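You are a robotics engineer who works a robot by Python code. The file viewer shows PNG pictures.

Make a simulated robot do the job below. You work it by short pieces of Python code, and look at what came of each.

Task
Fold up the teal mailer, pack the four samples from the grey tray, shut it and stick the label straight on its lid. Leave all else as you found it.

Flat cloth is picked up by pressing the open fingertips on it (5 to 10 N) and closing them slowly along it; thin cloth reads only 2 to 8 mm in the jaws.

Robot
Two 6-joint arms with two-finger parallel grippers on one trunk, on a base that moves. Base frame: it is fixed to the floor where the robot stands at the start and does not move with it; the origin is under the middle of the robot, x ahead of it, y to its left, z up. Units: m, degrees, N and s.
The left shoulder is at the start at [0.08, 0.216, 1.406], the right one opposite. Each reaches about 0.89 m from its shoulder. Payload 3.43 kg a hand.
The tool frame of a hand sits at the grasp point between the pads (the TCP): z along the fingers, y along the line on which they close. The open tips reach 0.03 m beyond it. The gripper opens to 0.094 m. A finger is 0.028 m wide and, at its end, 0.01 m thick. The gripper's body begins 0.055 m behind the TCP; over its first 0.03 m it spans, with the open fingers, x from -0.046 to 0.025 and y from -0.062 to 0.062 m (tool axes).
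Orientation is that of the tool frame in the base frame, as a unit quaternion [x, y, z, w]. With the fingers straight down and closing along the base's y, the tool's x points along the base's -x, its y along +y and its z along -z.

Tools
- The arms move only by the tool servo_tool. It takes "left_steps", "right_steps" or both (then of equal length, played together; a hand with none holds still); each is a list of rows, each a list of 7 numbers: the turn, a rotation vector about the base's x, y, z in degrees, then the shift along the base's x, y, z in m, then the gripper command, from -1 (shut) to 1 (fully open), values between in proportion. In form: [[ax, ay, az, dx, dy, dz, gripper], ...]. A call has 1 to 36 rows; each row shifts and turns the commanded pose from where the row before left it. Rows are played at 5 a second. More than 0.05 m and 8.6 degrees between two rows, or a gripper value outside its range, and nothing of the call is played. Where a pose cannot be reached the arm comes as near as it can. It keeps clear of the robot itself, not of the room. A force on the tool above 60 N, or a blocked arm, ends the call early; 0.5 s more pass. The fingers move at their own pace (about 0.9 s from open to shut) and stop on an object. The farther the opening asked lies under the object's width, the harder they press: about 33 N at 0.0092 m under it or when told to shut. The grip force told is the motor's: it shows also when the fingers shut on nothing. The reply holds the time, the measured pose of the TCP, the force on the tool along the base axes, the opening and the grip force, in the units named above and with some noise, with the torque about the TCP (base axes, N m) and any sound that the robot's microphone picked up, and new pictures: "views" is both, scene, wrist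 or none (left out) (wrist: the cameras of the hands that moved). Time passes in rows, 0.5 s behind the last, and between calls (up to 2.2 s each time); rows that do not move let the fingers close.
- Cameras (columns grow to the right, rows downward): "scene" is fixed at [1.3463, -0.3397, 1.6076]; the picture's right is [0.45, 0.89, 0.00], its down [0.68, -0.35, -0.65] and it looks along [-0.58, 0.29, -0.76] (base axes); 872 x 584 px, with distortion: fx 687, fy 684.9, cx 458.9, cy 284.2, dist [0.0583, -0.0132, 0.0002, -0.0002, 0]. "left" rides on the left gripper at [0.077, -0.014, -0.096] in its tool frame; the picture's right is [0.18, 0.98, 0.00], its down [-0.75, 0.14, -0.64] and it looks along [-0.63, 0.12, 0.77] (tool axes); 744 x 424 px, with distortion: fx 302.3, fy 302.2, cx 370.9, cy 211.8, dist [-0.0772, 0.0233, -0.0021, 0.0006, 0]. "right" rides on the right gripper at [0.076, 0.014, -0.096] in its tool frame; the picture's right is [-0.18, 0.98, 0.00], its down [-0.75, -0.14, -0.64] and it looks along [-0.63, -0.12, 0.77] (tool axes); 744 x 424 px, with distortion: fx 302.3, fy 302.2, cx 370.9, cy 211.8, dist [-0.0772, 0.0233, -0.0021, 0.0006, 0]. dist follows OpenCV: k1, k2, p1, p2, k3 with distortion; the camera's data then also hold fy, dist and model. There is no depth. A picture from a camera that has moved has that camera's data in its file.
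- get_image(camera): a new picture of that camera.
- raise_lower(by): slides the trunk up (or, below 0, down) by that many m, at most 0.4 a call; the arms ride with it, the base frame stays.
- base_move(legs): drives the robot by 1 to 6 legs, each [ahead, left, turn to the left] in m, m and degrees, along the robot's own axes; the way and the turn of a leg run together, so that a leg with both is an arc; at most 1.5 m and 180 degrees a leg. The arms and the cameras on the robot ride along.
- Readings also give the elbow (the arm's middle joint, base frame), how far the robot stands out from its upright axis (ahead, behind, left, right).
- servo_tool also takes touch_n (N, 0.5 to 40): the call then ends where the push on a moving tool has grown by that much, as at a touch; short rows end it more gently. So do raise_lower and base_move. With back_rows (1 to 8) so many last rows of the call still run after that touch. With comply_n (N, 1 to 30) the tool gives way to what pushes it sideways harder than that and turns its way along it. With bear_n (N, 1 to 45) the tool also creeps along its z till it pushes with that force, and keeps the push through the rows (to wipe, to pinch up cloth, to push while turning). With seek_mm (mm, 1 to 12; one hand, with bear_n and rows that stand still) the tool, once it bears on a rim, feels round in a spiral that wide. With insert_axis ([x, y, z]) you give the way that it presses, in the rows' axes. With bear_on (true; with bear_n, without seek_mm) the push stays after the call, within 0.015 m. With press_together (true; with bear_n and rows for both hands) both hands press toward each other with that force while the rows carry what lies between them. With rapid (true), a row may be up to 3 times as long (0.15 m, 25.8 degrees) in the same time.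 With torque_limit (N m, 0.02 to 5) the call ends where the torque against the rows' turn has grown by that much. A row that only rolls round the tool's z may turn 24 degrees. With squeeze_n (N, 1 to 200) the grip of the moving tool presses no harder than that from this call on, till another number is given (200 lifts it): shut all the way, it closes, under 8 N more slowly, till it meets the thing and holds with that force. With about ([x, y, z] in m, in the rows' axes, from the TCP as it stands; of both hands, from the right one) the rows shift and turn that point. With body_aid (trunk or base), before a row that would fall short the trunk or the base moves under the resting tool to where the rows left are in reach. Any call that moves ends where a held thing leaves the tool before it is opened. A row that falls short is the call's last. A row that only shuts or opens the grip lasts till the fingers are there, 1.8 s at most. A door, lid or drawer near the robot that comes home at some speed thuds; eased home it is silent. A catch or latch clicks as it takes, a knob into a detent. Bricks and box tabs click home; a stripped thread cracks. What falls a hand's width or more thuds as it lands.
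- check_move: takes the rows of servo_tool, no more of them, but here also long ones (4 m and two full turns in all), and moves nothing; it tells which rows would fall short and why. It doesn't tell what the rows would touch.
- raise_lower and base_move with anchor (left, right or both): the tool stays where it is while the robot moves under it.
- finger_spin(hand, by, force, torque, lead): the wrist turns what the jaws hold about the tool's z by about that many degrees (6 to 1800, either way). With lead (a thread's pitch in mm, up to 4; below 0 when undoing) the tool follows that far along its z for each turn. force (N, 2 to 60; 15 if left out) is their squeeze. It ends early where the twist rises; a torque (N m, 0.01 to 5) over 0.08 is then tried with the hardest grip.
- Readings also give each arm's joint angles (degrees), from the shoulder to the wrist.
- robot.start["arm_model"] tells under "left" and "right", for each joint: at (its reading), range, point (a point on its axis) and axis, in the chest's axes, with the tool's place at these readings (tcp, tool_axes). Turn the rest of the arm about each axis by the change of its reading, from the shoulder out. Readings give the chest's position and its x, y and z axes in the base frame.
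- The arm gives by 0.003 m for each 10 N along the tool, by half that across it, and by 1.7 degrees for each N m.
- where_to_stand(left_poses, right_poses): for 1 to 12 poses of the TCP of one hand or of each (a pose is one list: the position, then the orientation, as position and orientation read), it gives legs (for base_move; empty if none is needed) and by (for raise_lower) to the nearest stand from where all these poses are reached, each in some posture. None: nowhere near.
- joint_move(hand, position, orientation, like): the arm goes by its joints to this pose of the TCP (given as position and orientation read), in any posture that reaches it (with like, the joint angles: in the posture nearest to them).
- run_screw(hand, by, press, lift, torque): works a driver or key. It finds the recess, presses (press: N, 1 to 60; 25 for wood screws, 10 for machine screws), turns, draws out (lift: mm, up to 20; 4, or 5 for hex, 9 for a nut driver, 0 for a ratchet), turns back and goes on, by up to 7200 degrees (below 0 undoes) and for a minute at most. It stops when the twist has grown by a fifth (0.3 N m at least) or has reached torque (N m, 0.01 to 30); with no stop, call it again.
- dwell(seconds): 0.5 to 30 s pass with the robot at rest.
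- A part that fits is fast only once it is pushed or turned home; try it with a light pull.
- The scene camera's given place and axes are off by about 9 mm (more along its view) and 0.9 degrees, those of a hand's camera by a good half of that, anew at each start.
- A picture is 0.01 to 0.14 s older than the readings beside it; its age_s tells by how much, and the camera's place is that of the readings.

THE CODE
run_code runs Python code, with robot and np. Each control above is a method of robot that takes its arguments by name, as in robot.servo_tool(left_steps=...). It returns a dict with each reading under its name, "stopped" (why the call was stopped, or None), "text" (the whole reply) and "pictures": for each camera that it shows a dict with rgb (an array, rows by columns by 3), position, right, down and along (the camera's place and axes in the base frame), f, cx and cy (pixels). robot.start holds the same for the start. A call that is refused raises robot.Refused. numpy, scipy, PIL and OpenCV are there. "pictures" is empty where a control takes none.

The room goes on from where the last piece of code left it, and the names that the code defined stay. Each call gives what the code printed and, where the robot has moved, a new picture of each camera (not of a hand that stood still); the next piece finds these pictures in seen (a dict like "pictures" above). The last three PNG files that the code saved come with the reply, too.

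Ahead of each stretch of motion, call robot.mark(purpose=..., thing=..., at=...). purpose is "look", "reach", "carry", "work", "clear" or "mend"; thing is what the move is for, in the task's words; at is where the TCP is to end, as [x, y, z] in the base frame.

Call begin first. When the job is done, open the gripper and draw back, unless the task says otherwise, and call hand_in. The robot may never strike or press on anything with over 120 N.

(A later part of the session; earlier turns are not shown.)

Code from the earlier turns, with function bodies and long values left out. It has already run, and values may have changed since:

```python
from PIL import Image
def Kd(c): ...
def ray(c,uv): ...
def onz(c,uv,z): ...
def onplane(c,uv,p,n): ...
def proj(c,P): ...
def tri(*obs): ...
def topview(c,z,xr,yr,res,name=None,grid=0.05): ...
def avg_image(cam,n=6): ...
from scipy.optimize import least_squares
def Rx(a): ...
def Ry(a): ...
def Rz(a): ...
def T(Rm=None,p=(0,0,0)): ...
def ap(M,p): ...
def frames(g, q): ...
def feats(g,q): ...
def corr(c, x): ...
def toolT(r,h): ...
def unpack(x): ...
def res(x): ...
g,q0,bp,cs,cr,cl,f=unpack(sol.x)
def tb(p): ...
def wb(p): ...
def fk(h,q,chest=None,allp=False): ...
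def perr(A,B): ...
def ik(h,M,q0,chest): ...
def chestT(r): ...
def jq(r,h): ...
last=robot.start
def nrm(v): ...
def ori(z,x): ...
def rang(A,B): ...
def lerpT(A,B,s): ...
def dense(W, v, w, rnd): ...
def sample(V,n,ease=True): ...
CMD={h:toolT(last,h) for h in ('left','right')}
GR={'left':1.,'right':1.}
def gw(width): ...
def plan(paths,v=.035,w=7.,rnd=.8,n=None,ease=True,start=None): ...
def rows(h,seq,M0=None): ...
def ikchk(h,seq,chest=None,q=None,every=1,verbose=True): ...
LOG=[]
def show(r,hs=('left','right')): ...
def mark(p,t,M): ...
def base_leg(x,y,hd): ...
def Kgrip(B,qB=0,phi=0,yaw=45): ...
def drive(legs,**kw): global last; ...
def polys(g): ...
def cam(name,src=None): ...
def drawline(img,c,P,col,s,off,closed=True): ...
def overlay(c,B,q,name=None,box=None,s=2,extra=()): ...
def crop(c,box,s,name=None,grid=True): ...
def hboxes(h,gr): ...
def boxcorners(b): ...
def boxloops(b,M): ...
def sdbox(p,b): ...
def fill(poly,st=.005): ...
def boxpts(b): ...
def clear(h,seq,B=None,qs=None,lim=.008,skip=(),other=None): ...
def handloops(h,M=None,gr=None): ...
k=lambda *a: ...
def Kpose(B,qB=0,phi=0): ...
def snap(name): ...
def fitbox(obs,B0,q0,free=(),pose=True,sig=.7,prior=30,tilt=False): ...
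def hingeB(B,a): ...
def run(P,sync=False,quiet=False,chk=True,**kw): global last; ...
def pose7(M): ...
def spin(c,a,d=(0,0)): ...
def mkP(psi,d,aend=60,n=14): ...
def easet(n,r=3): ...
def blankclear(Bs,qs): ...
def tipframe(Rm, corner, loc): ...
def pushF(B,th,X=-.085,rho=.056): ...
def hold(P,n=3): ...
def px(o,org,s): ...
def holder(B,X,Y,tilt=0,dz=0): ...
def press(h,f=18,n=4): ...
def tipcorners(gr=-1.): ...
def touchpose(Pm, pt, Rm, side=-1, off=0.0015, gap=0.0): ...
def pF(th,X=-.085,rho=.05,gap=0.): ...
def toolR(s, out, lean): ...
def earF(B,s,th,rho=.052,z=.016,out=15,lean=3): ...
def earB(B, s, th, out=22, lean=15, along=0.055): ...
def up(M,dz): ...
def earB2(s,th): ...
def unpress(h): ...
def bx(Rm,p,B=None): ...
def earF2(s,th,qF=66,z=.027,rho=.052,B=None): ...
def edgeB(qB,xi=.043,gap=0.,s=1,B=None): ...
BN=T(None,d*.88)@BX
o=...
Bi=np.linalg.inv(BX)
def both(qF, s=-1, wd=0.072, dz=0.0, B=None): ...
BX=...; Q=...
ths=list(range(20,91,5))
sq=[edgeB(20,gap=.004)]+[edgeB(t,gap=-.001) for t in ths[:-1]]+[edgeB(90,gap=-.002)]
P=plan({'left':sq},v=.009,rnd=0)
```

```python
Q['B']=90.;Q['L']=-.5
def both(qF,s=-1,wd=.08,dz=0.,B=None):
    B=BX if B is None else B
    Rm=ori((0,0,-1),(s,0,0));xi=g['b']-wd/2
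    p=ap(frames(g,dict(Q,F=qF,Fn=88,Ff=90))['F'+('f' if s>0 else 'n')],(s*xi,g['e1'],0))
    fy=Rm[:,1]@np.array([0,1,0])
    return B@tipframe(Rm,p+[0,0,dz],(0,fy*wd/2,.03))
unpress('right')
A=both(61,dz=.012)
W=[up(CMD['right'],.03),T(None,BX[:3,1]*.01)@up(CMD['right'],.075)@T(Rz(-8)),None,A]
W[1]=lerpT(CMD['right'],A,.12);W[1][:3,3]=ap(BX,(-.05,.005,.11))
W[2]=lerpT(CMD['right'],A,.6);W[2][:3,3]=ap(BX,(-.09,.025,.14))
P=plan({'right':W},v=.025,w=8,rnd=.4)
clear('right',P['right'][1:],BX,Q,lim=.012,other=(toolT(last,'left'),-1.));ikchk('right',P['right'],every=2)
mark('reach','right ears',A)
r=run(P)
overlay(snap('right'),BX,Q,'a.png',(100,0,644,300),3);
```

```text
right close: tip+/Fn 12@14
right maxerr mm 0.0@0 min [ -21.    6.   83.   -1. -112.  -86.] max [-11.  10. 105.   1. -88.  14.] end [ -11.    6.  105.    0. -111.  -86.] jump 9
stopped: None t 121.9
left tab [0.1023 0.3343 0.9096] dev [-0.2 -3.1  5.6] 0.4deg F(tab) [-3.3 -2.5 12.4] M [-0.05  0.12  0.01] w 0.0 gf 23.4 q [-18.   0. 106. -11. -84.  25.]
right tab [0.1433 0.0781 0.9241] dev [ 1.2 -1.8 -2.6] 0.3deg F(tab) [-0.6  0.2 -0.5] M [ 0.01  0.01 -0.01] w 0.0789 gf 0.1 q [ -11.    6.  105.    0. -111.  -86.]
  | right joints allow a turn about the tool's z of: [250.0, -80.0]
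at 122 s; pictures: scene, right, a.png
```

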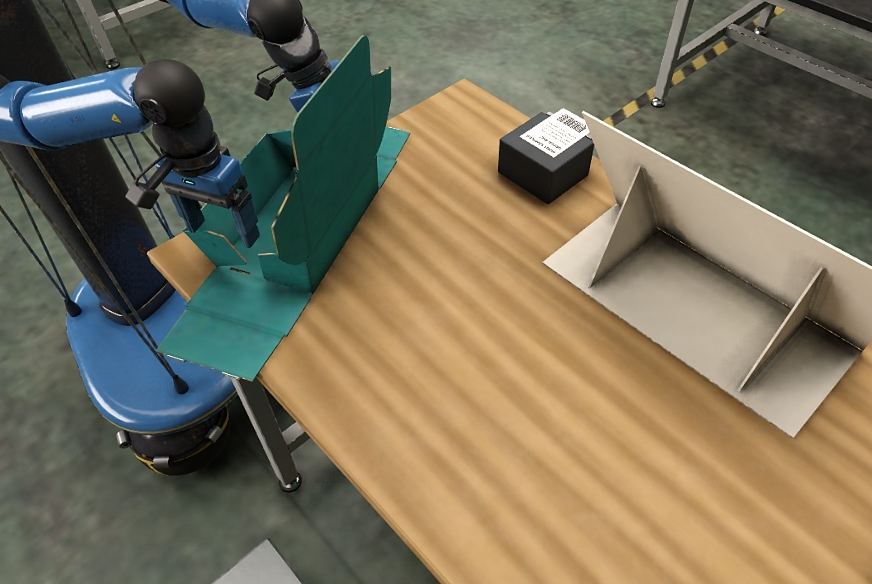

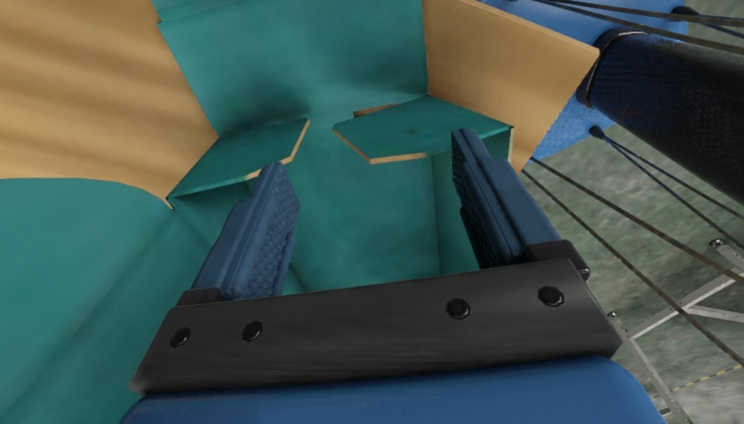

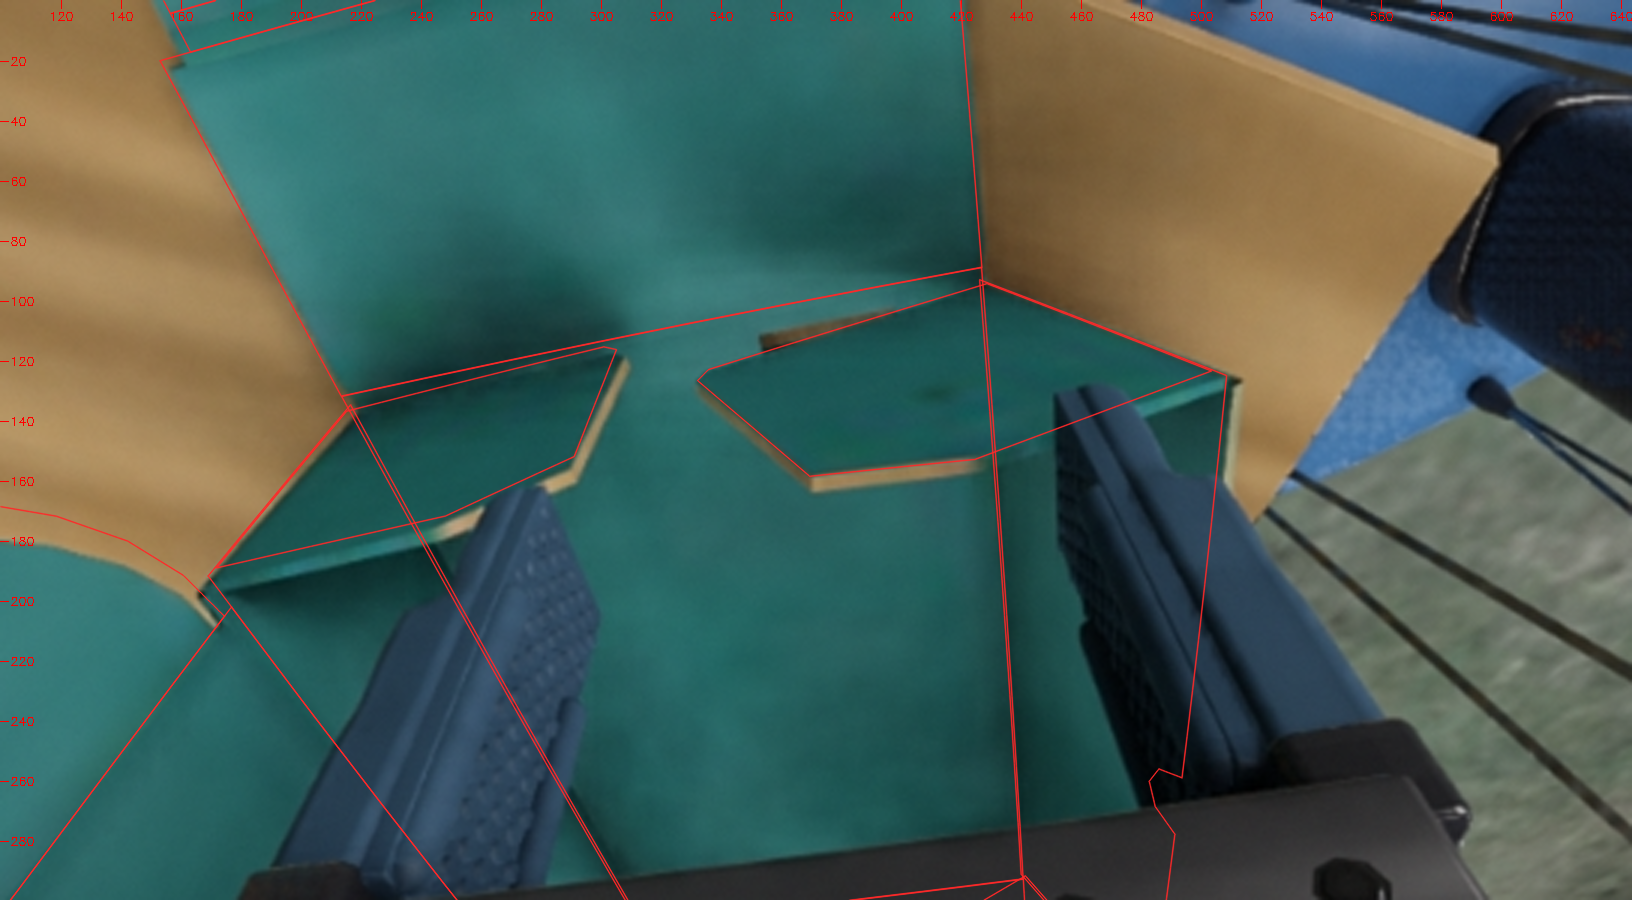

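```python
Bi=np.linalg.inv(BX);print('left contact',ap(Bi@toolT(last,'left'),(.014,0,.03)))
CMD['right']=toolT(last,'right')
sq=[both(62,dz=.003)]+[both(t,dz=.0005) for t in (64,68,72,76,80,84,88,90)]
P=plan({'right':sq},v=.007,rnd=0)
mark('work','stand the front wall up and hold both right ears down',sq[-1])
r=run(P);r=press('right',24,5)
print('right tips',ap(Bi@toolT(last,'right'),[(0,.045,.03),(0,-.045,.03)]))
overlay(snap('right'),BX,dict(Q,F=90),'a.png',(100,0,644,300),3);
```

```text
left contact [ 0.121  -0.0383  0.0755]
stopped: None t 124.3
left tab [0.102  0.3344 0.9094] dev [-0.5 -3.   5.4] 0.4deg F(tab) [-2.4 -1.9 11.6] M [0.04 0.08 0.01] w 0.0 gf 23.5 q [-18.   0. 105. -11. -83.  25.]
right tab [0.1785 0.0967 0.9069] dev [ 0.4 -1.3  3.5] 0.3deg F(tab) [-3.2 -2.5  8. ] M [-0.03  0.01  0.02] w 0.0781 gf 0.0 q [ -11.   12.   94.    0. -106.  -86.]
  | right joints allow a turn about the tool's z of: [250.0, -80.0]
stopped: None t 125.4
left tab [0.1021 0.3351 0.9089] dev [-0.4 -2.3  4.9] 0.3deg F(tab) [-1.2 -1.1 10.1] M [-0.02  0.04 -0.02] w 0.0 gf 23.6 q [-18.   0. 105. -11. -83.  25.]
right tab [0.1787 0.0988 0.9057] dev [0.6 0.8 2.3] 0.5deg F(tab) [-2.7 -3.9 23.9] M [-0.09  0.02  0.03] w 0.0766 gf 0.1 q [ -11.   12.   94.   -0. -106.  -86.]
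  | left_mean force: [-0.61, -0.49, 10.41]
  | right_mean force: [-2.31, -3.86, 20.58]
  | right joints allow a turn about the tool's z of: [250.0, -80.0]
right tips [[-0.1238  0.0439  0.0743]
 [-0.1239 -0.0461  0.0751]]
at 125 s; pictures: scene, right, a.png
```

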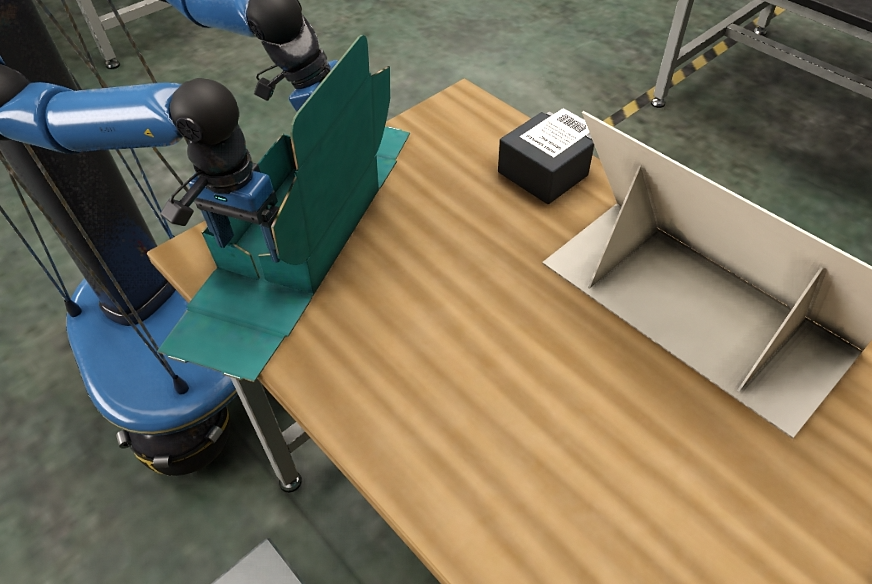

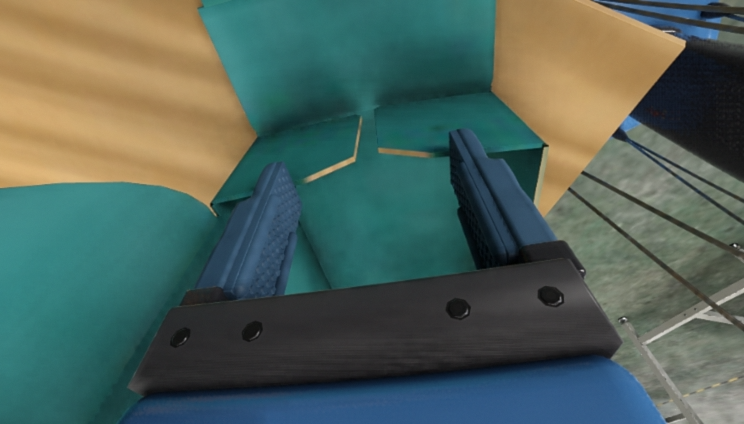

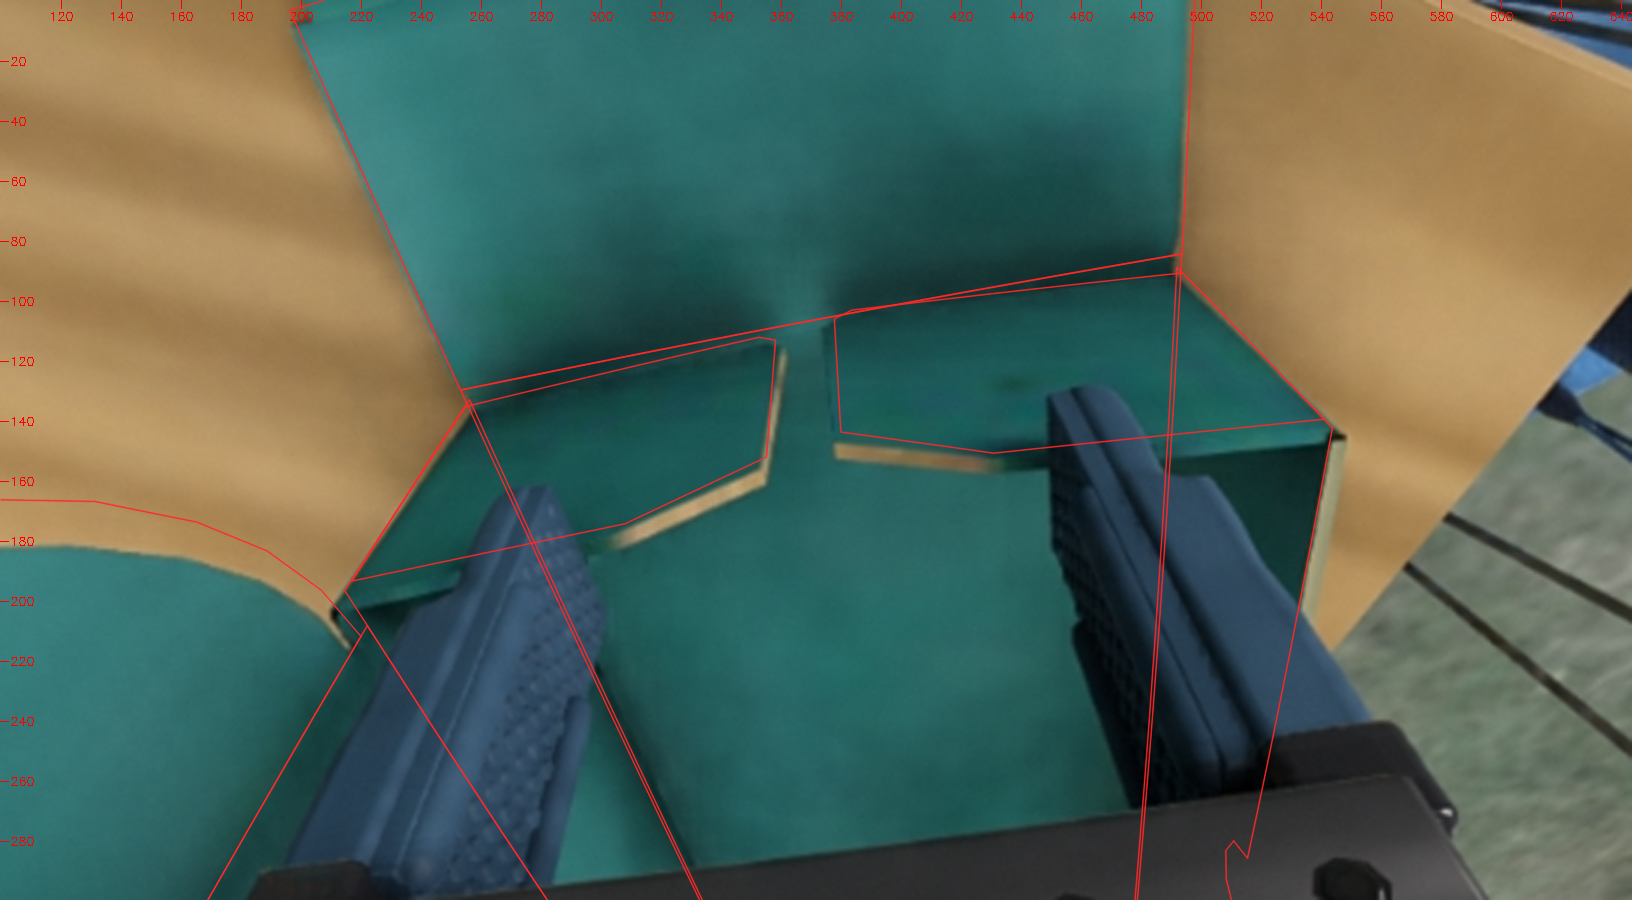

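```python
g.update(t=.0053,hI=.0766,wi=.078,e1=.0733,e2=.0603);PG=polys(g);PF={k:fill(p)-[0,0,.0015] for k,p in PG.items()}
BX=up(BX,.0012);Q.update(F=90,B=90)
def qside(e,th,psi): return dict(Q,**{'S'+e:th,'T'+e:psi/2,'I'+e:psi/2})
def sideA(s,th,psi,rho,Y,out,lean,wd=0.,gap=0.,B=None):
    B=BX if B is None else B;e='f' if s>0 else 'n'
    Rm=toolR(s,out,lean);Fi=frames(g,qside(e,th,psi))['I'+e];nin=Fi[:3,2]
    c=np.array([0,-s*(wd/2+.005),.03]);tc=np.array([[x,y,0] for x in(-.014,.014) for y in (-.005,.005)])@Rm.T
    p=ap(Fi,(s*rho,Y,0))-nin*(.003+max(tc@nin)+gap)
    return (B@T(Rm,p-Rm@c),gw(wd))
def sideE(s,th,Y,out=40,lean=8,d=.018,dx=0.,B=None):
    B=BX if B is None else B;t=np.radians(th);Rm=toolR(s,out,lean)
    E=np.array([s*(g['a']+.162*np.cos(t)+.003*np.sin(t)+dx),Y,.162*np.sin(t)-.003*np.cos(t)])
    return (B@tipframe(Rm,E+Rm[:,2]*d,(0,-s*.010,.03)),-1.)
def phase12(s,Y0):
    W=[sideE(s,t,Y0,d=dd) for t,dd in ((0,.017),(10,.017),(20,.018),(30,.019),(42,.020))]
    qs=[qside('f' if s>0 else 'n',t,0) for t in (0,10,20,30,42)]
    for th,psi,rho,Y,out,lean,wd in ((54,4,.057,Y0*.85,40,10,0),(67,9,.058,Y0*.6,34,13,0),(79,15,.059,Y0*.35,22,16,.015),(88,24,.059,0,8,18,.035),(90,42,.057,-.004,0,18,.055),(90,60,.054,-.008,0,18,.068),(90,76,.051,-.01,0,18,.07),(90,92,.048,-.012,0,18,.068)):
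        W.append(sideA(s,th,psi,rho,Y,out,lean,wd));qs.append(qside('f' if s>0 else 'n',th,psi))
    return W,qs
W,qs=phase12(1,.038)
oth=(toolT(last,'right'),GR['right'])
A=sideE(1,0,.042,d=.017,dx=.018)
unpress('left')
WA=[up(CMD['left'],.018),bx(toolR(1,15,18),(.2,0,.085)),bx(toolR(1,35,10),(.305,.04,.025)),A,sideE(1,0,.038,d=.017,dx=.001)]
PA=plan({'left':WA},v=.03,rnd=.4)
clear('left',PA['left'][2:],BX,Q,lim=.012,other=oth);Qs,_=ikchk('left',PA['left'],every=2)
clear('left',W,BX,qs,lim=.012,other=oth);ikchk('left',W,q=Qs[-1])
Bi=np.linalg.inv(BX);print(np.array([ap(Bi@M,(0,-((gr+1)/2*.047+.005),.03)) for M,gr in W]).round(3).tolist())
```

```text
left close: tip-/If -0@10, fin-/If 4@10, tip+/If 10@10, fin+/If 11@10
left maxerr mm 0.0@12 min [-18.  -9.  82. -11. -97. -28.] max [ 38.   1. 116.  39. -84.  25.] end [ 35.  -1.  82.  39. -93. -27.] jump 8
left close: tip-/If -1@0, fin-/If -0@5, tip+/If 9@0, fin+/If 10@0
left maxerr mm 0.0@0 min [ -21.   -8.   82.   -8. -104.  -27.] max [ 35.   0. 123.  42. -93.  26.] end [-21.  -0. 109.  -8. -93.  26.] jump 18
[[0.281, 0.036, -0.019], [0.279, 0.036, 0.009], [0.271, 0.035, 0.036], [0.259, 0.035, 0.061], [0.239, 0.035, 0.088], [0.212, 0.032, 0.112], [0.181, 0.023, 0.131], [0.146, 0.013, 0.142], [0.114, -0.0, 0.142], [0.093, -0.004, 0.132], [0.081, -0.008, 0.118], [0.075, -0.01, 0.103], [0.074, -0.012, 0.088]]
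at 125 s; pictures: none, as the robot has not moved
```

```python
cs=snap('scene');cl=snap('left');cr=snap('right')
overlay(cs,BX,Q,'s.png',None,1.5) if False else None
Image.fromarray(cs['rgb']).save('s.png')
overlay(cl,BX,Q,'l.png',None,2);overlay(cr,BX,Q,'r.png',None,2)
show(last)
print(len(PA['left']),len(W))
BXi=np.linalg.inv(BX)
for M,gr in PA['left']: 
    Mb=BXi@M;print(Mb[:3,3].round(4),Mb[:3,2].round(2),Mb[:3,1].round(2),round(gr,2))
```

```text
stopped: None t 125.4
left tab [0.1021 0.3351 0.9089] dev [-0.7 -0.4  2.8] 0.0deg F(tab) [-1.2 -1.1 10.1] M [-0.02  0.04 -0.02] w 0.0 gf 23.6 q [-18.   0. 105. -11. -83.  25.]
right tab [0.1787 0.0988 0.9057] dev [0. 0. 0.] 0.0deg F(tab) [-2.7 -3.9 23.9] M [-0.09  0.02  0.03] w 0.0766 gf 0.1 q [ -11.   12.   94.   -0. -106.  -86.]
  | left_mean force: [-0.61, -0.49, 10.41]
  | right_mean force: [-2.31, -3.86, 20.58]
  | right joints allow a turn about the tool's z of: [250.0, -80.0]
13 13
[ 0.1227 -0.0389  0.1098] [-0.   -0.42 -0.91] [ 1. -0.  0.] -1.0
[ 0.1293 -0.0351  0.1188] [-0.02 -0.41 -0.91] [ 1.   -0.   -0.02] -1.0
[ 0.1513 -0.0226  0.1186] [-0.08 -0.38 -0.92] [ 1.   -0.01 -0.09] -1.0
[ 0.1778 -0.0076  0.1158] [-0.16 -0.35 -0.92] [ 0.99 -0.   -0.17] -1.0
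[0.2043 0.0068 0.1117] [-0.24 -0.31 -0.92] [ 0.97 -0.   -0.25] -1.0
[0.2303 0.0165 0.0999] [-0.31 -0.28 -0.91] [ 0.95 -0.   -0.33] -1.0
[0.2562 0.0246 0.0856] [-0.39 -0.25 -0.89] [ 0.92 -0.01 -0.4 ] -1.0
[0.2821 0.0327 0.0712] [-0.46 -0.22 -0.86] [ 0.88 -0.01 -0.47] -1.0
[0.3076 0.0407 0.0567] [-0.53 -0.19 -0.83] [ 0.84 -0.   -0.54] -1.0
[0.3213 0.0446 0.0347] [-0.59 -0.16 -0.79] [ 0.8  -0.   -0.59] -1.0
[0.3197 0.0436 0.0096] [-0.62 -0.15 -0.77] [ 0.78 -0.   -0.63] -1.0
[0.3105 0.0412 0.0017] [-0.63 -0.14 -0.76] [ 0.77 -0.   -0.64] -1.0
[0.3047 0.0398 0.0004] [-0.64 -0.14 -0.76] [ 0.77  0.   -0.64] -1.0
at 125 s; pictures: s.png, l.png, r.png
```

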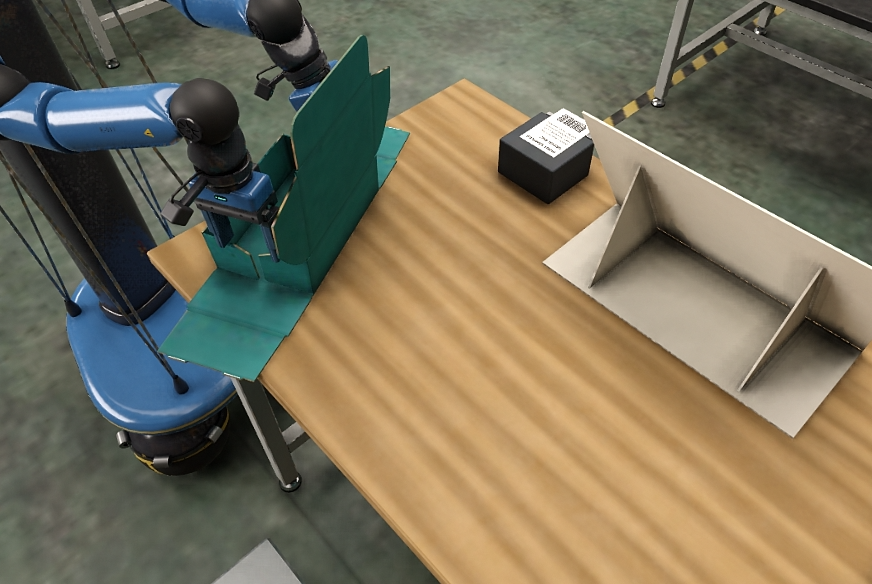

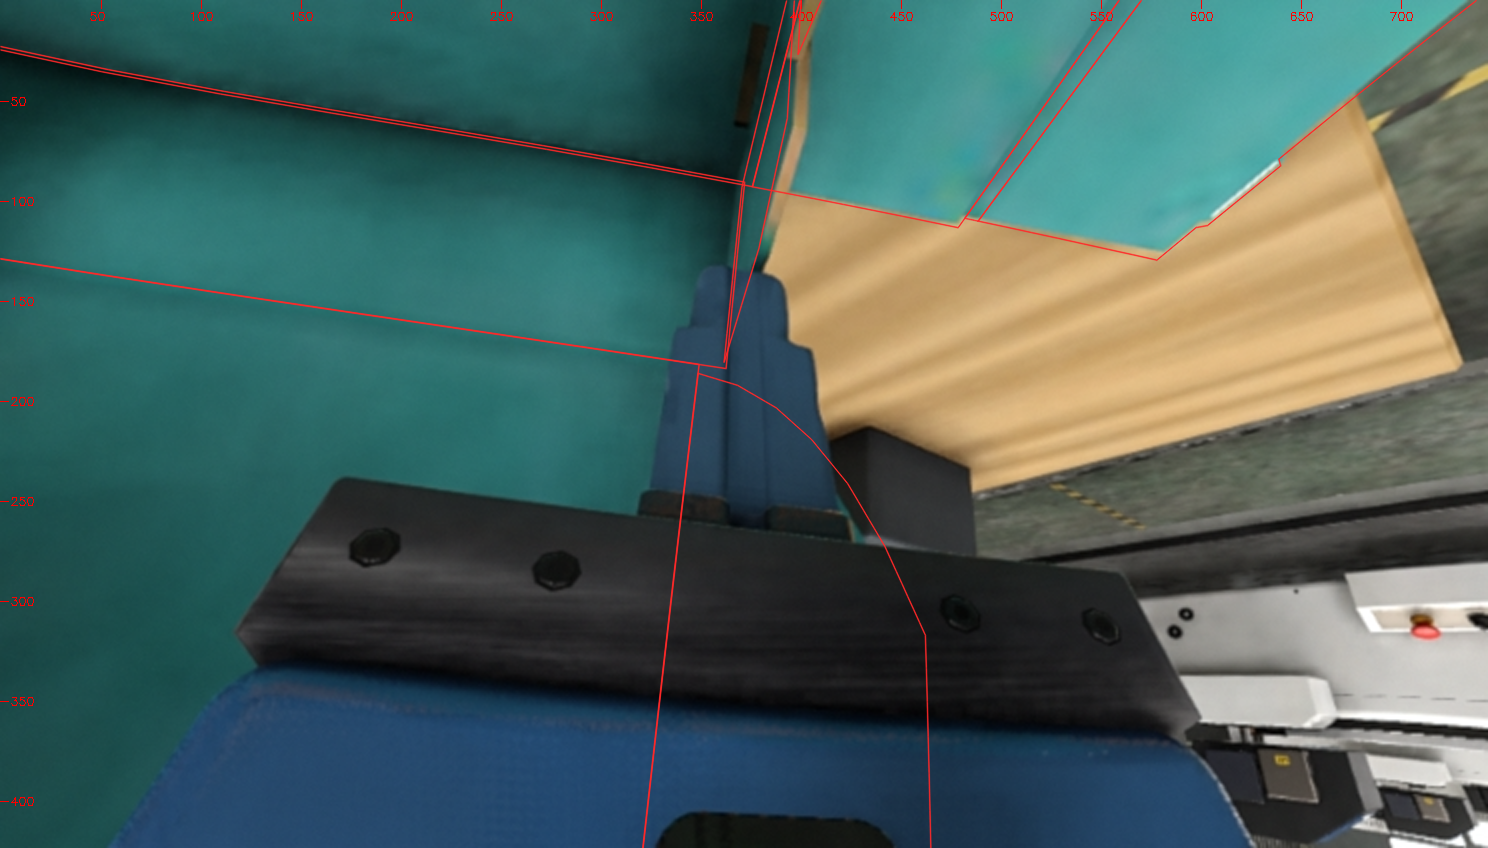

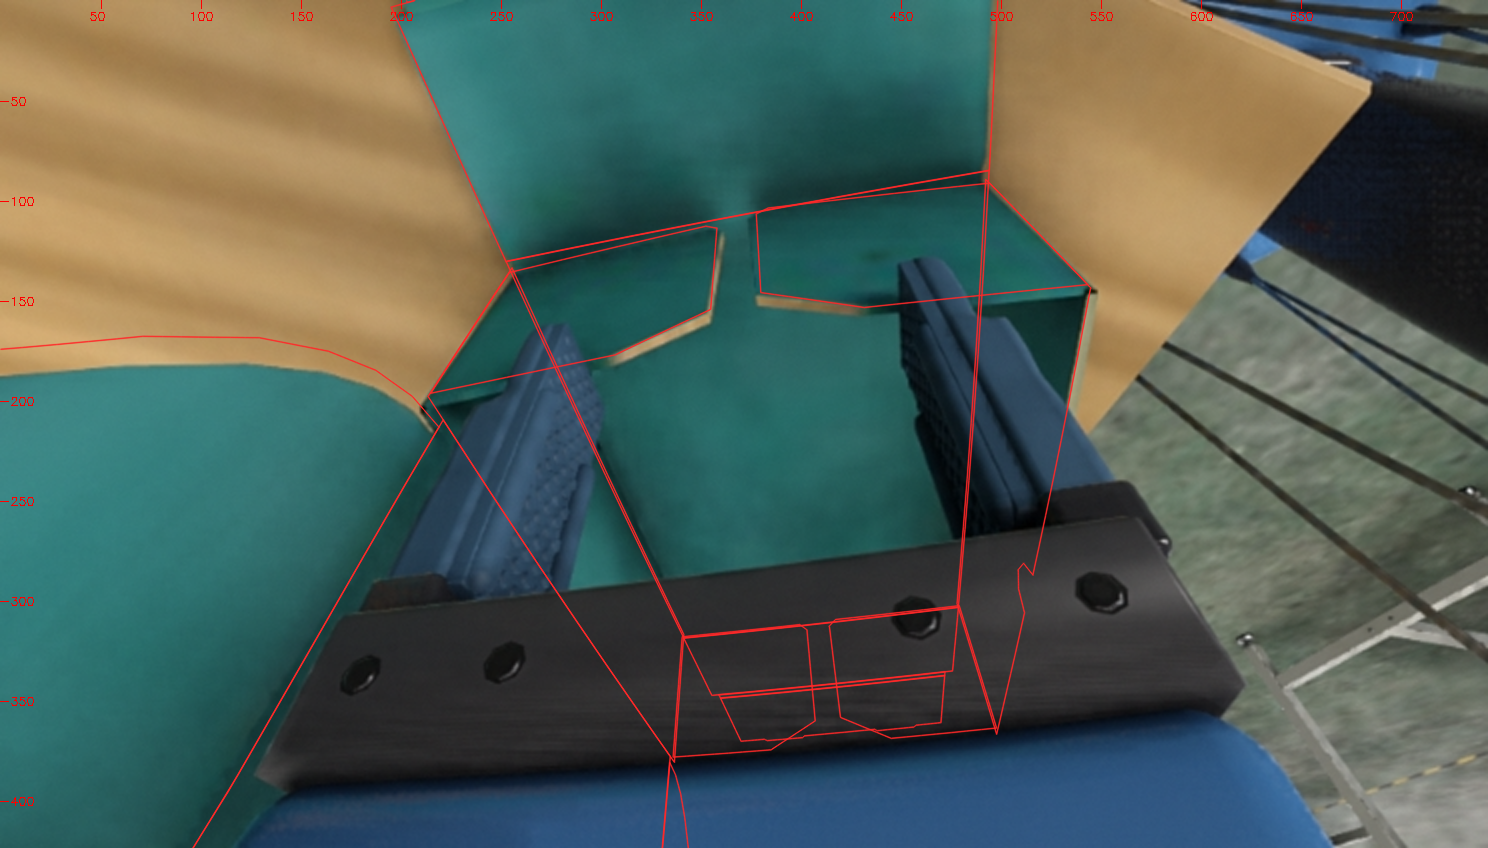

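```python
mark('reach','left side flap of the mailer',PA['left'][-1][0])
r=run(PA)
cl=snap('left');overlay(cl,BX,Q,'l.png',None,2)
```

```text
stopped: None t 128.5
left tab [-0.0488  0.4618  0.7993] dev [ 1.4 -1.6 -3.3] 0.3deg F(tab) [-0.3  0.4  0.3] M [ 0.02  0.03 -0.03] w 0.0 gf 23.7 q [ 35.  -1.  82.  39. -93. -27.]
right tab [0.1793 0.0983 0.906 ] dev [ 0.6 -0.5  0.3] 0.8deg F(tab) [-3.8 -3.7 22.8] M [ 0.09 -0.35 -0.02] w 0.0776 gf 0.1 q [ -11.   11.   95.   -0. -105.  -86.]
  | left joints allow a turn about the tool's z of: [140.0, -200.0]
at 128 s; pictures: scene, left, l.png
```

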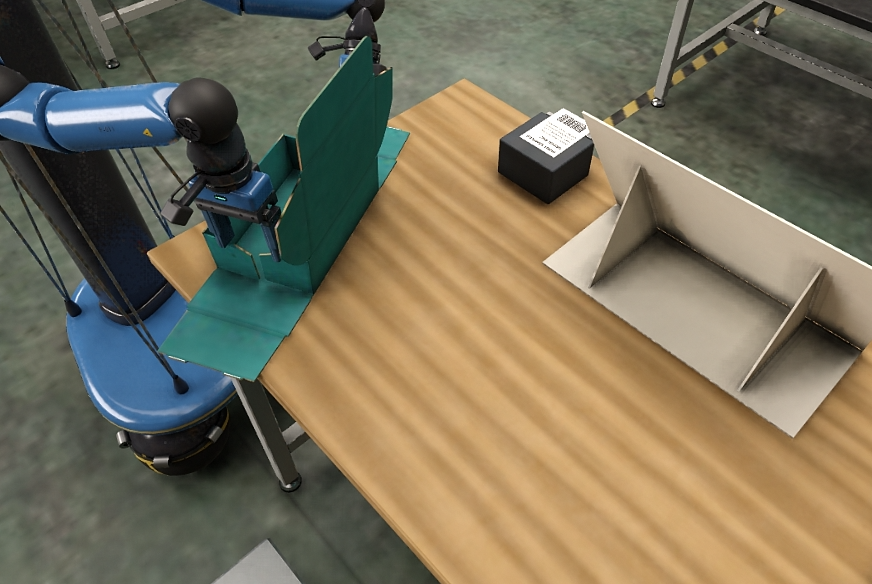

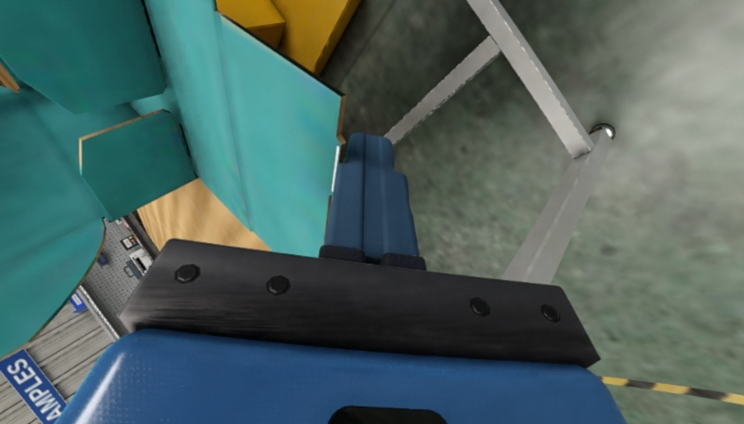

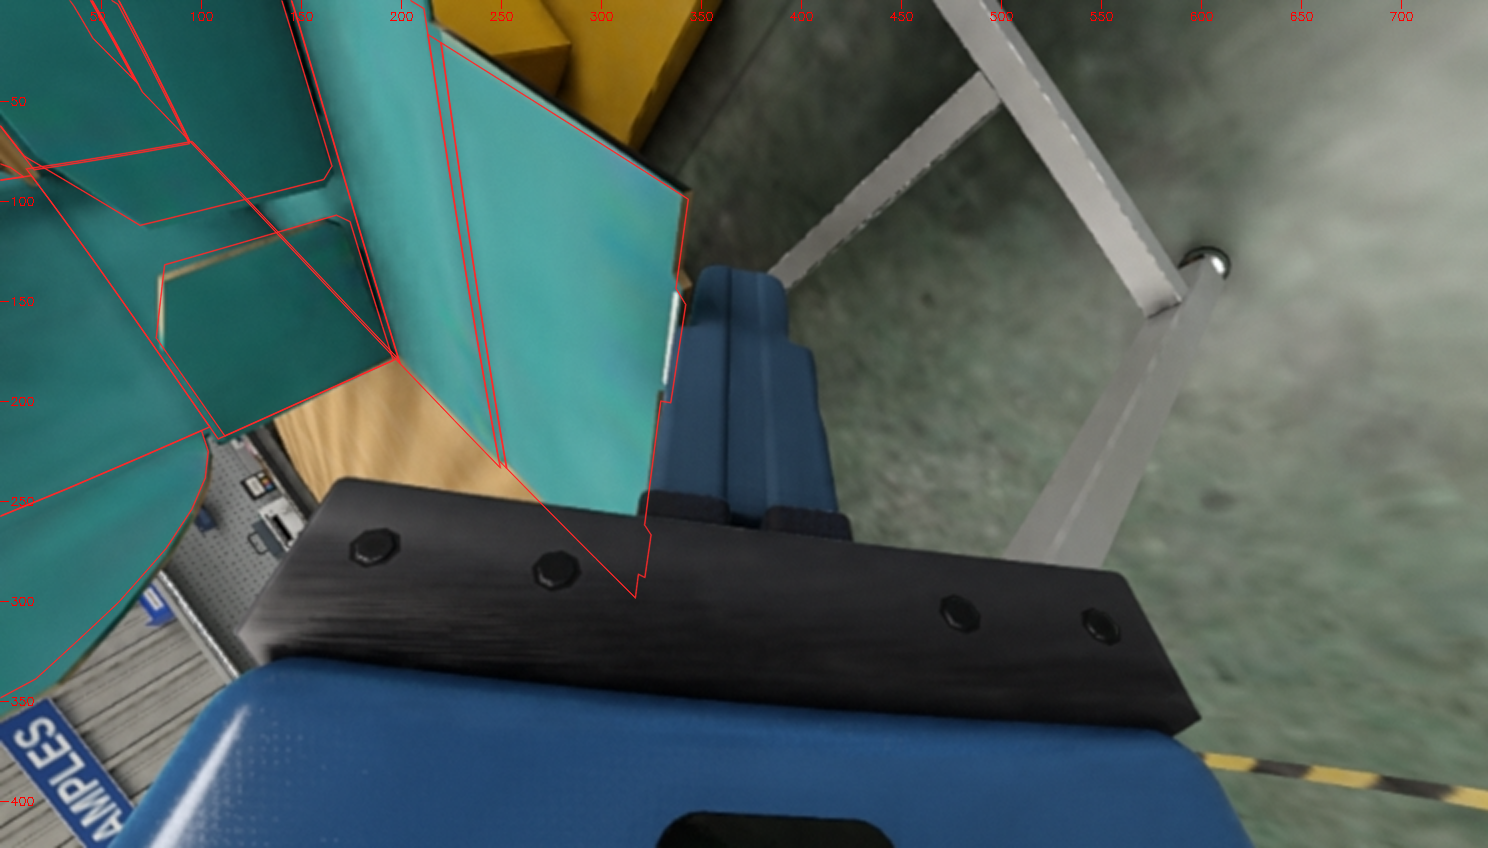

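```python
CMD['left']=toolT(last,'left')
P=plan({'left':W[1:8]},v=.015,rnd=0)
print(len(P['left']))
mark('work','left side flap of the mailer',W[7][0])
r=run(P)
cl=snap('left');overlay(cl,BX,qs[7],'l.png',None,2)
```

```text
18
stopped: None t 132.4
left tab [0.0251 0.3527 0.9669] dev [-2.2  2.8  1.1] 0.2deg F(tab) [ 0.4  0.8 -0.3] M [0.02 0.02 0.02] w 0.0144 gf 0.1 q [  1.  -8. 124.  19. -97.  15.]
right tab [0.1792 0.0986 0.906 ] dev [ 0.5 -0.1  0.3] 0.8deg F(tab) [-3.9 -3.3 23.7] M [ 0.14 -0.33 -0.07] w 0.0775 gf 0.0 q [ -11.   11.   95.   -0. -105.  -86.]
  | left joints allow a turn about the tool's z of: [180.0, -150.0]
at 132 s; pictures: scene, left, l.png
```

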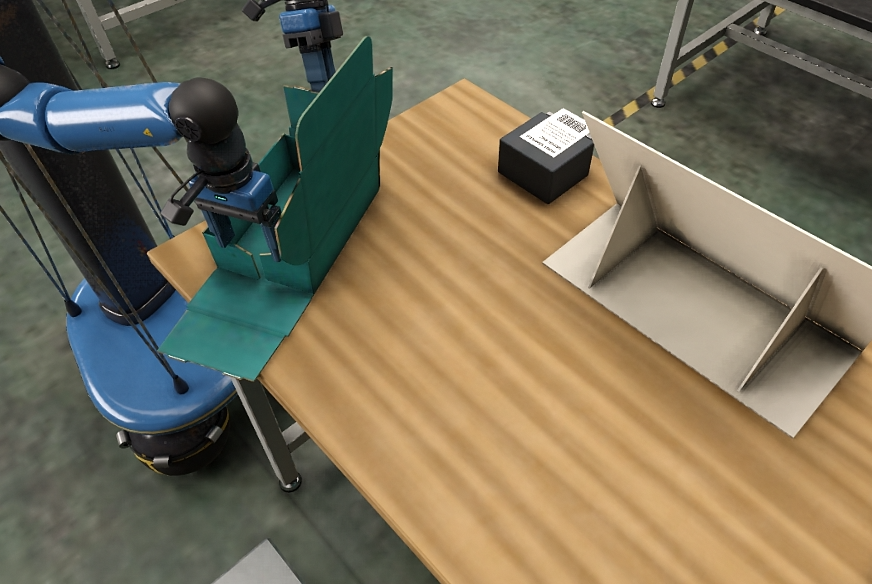

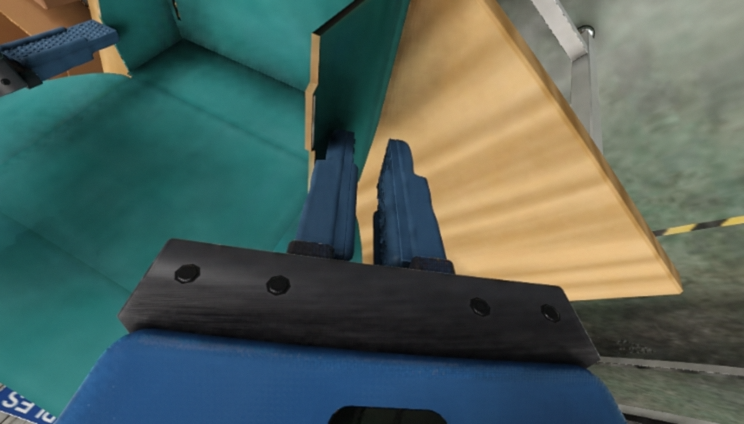

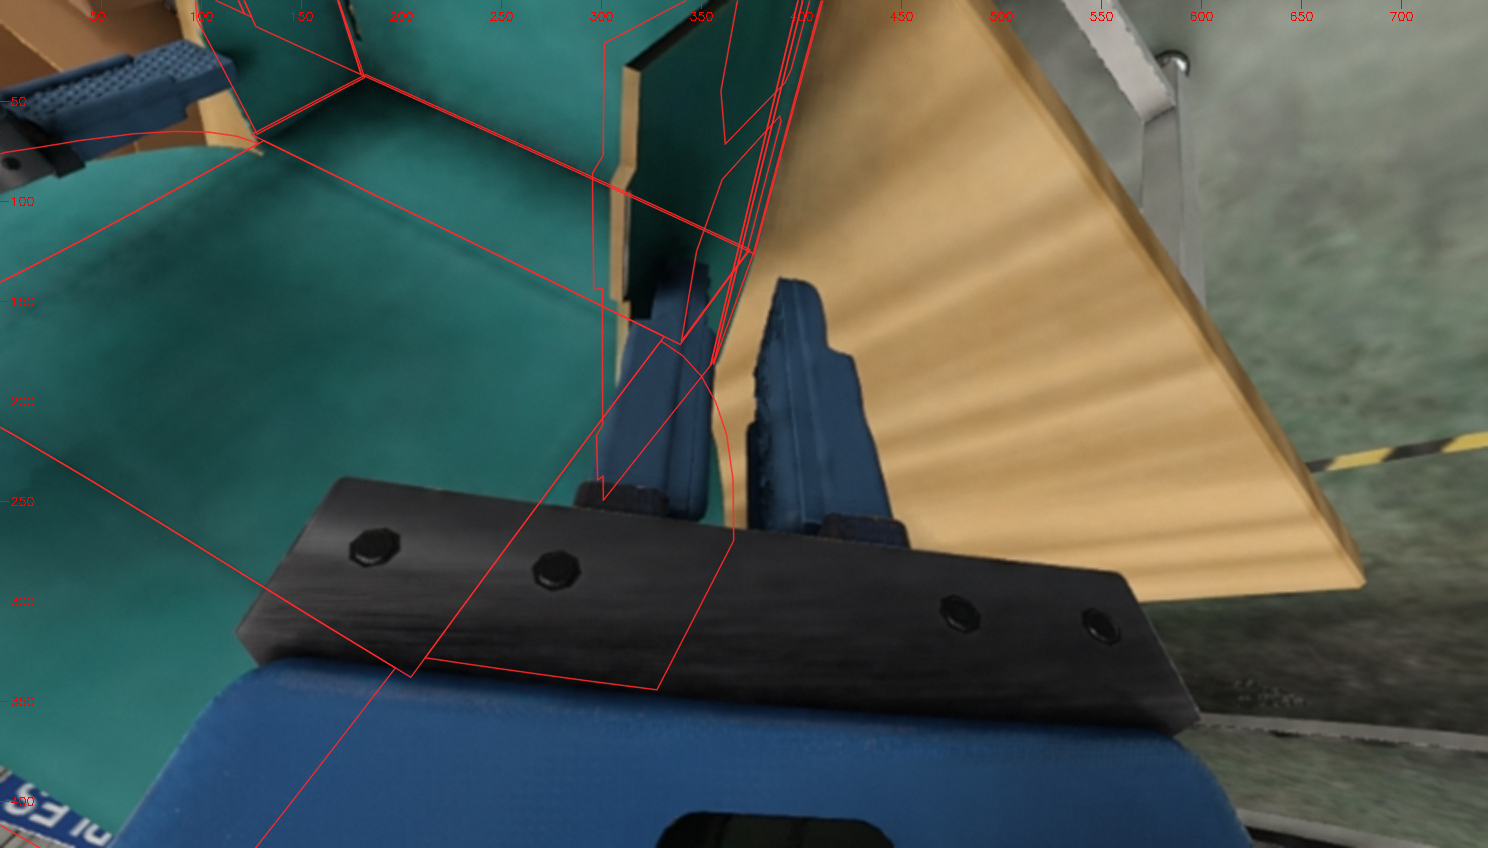

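```python
rr=robot.get_image(camera='left')
print({k:v for k,v in rr.items() if k not in('pictures','text')}); print(rr['text'])
p=rr['pictures']['left'];print({k:v for k,v in p.items() if k!='rgb'})
print({k:v for k,v in seen['left'].items() if k!='rgb'})
print(ap(toolT(last,'left'),[.077,-.014,-.096]), ap(CMD['left'],[.077,-.014,-.096]))
print(last['text'])
```

```text
{'stopped': None, 'taken': ''}
taken
{'position': array([ 0.3134, -0.1638,  1.0392]), 'right': array([-0.7436,  0.5236, -0.4158]), 'down': array([0.0936, 0.6973, 0.7106]), 'along': array([ 0.662 ,  0.4896, -0.5675]), 'f': 302.3, 'cx': 370.9, 'cy': 211.8, 'fy': 302.2, 'dist': array([-0.0772,  0.0233, -0.0021,  0.0006,  0.    ]), 'model': 'radial', 'age_s': 0.043}
{'position': array([ 0.3134, -0.1638,  1.0392]), 'right': array([-0.7436,  0.5236, -0.4158]), 'down': array([0.0936, 0.6973, 0.7106]), 'along': array([ 0.662 ,  0.4896, -0.5675]), 'f': 302.3, 'cx': 370.9, 'cy': 211.8, 'fy': 302.2, 'dist': array([-0.0772,  0.0233, -0.0021,  0.0006,  0.    ]), 'model': 'radial', 'age_s': 0.043}
[ 0.3121 -0.1634  1.0383] [ 0.3148 -0.1654  1.0369]
time_s: 132.4
left_position: [0.3941, -0.1041, 0.9669]
left_orientation: [-0.386, 0.893, -0.125, 0.196]
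left_ft_force: [0.1, 0.9, -0.3]
left_moment: [0.01, 0.02, 0.02]
left_gripper_width: 0.0144
left_finger_force: 0.1
left_joint angles: [1.3, -7.6, 0.0, 123.8, 19.3, -96.6, 15.2]
left_elbow: [0.0617, -0.2719, 1.0423]
right_position: [0.615, -0.3028, 0.906]
right_orientation: [0.918, -0.396, 0.005, -0.01]
right_ft_force: [-2.8, -4.3, 23.7]
right_still pressing with: 24
right_moment: [0.23, -0.28, -0.07]
right_gripper_width: 0.0775
right_finger_force: 0.0
right_joint angles: [-11.1, 11.2, 0.0, 94.9, -0.1, -105.1, -86.3]
right_elbow: [0.4001, -0.5328, 1.0554]
left joints allow a turn about the tool's z of: [180.0, -150.0]
trunk travel left (down, up): [-0.737, 0.103]
robot x, y, heading: [0.1329, -0.4882, 36.0]
stands out: [0.551, 0.392, 0.365, 0.351]
chest position: [0.1333, -0.4869, 1.4052]
chest axes: [[0.8099, 0.5866, 0.0027], [-0.5866, 0.8099, -0.0005], [-0.0025, -0.0012, 1.0]]
at 132 s; pictures: none, as the robot has not moved
```

```python
def camT(p): return T(np.array([p['right'],p['down'],p['along']]).T,p['position'])
OFF={}
for h in ('left','right'):
    L=[np.linalg.inv(toolT(r_,h))@camT(r_['pictures'][h]) for r_ in [robot.start]+LOG if h in r_.get('pictures',{})]
    print(h,len(L));OFF[h]=L
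    for M in L[:5]: print(M[:3,3]*1000)
```

```text
left 1
[ 76.  -14.1 -96.5]
right 1
[ 78.4  13.6 -95.3]
at 132 s; pictures: none, as the robot has not moved
```

```python
cs=snap('scene');cl=snap('left')
def fitside(obs,e,x0):
    def rs(x):
        P=feats(g,qside(e,*x));return np.concatenate([(proj(c,ap(BX,[P[k] for k in o]))-np.array(list(o.values()))).ravel() for c,o in obs])
    s=least_squares(rs,x0);print('th,psi',s.x.round(1),'res',s.fun.round(1));return s.x
x=fitside([(cl,{'IfF':(311,32)}),(cs,{'IfF':(285,87)})],'f',[79,15])
q_=qside('f',*x)
overlay(cl,BX,q_,'l.png',(200,0,500,260),4);overlay(cs,BX,q_,'s.png',(200,20,420,240),5)
```

```text
th,psi [85.1 -0. ] res [ 1.6 -4.  -3.5 -2.5]
at 132 s; pictures: l.png, s.png
```

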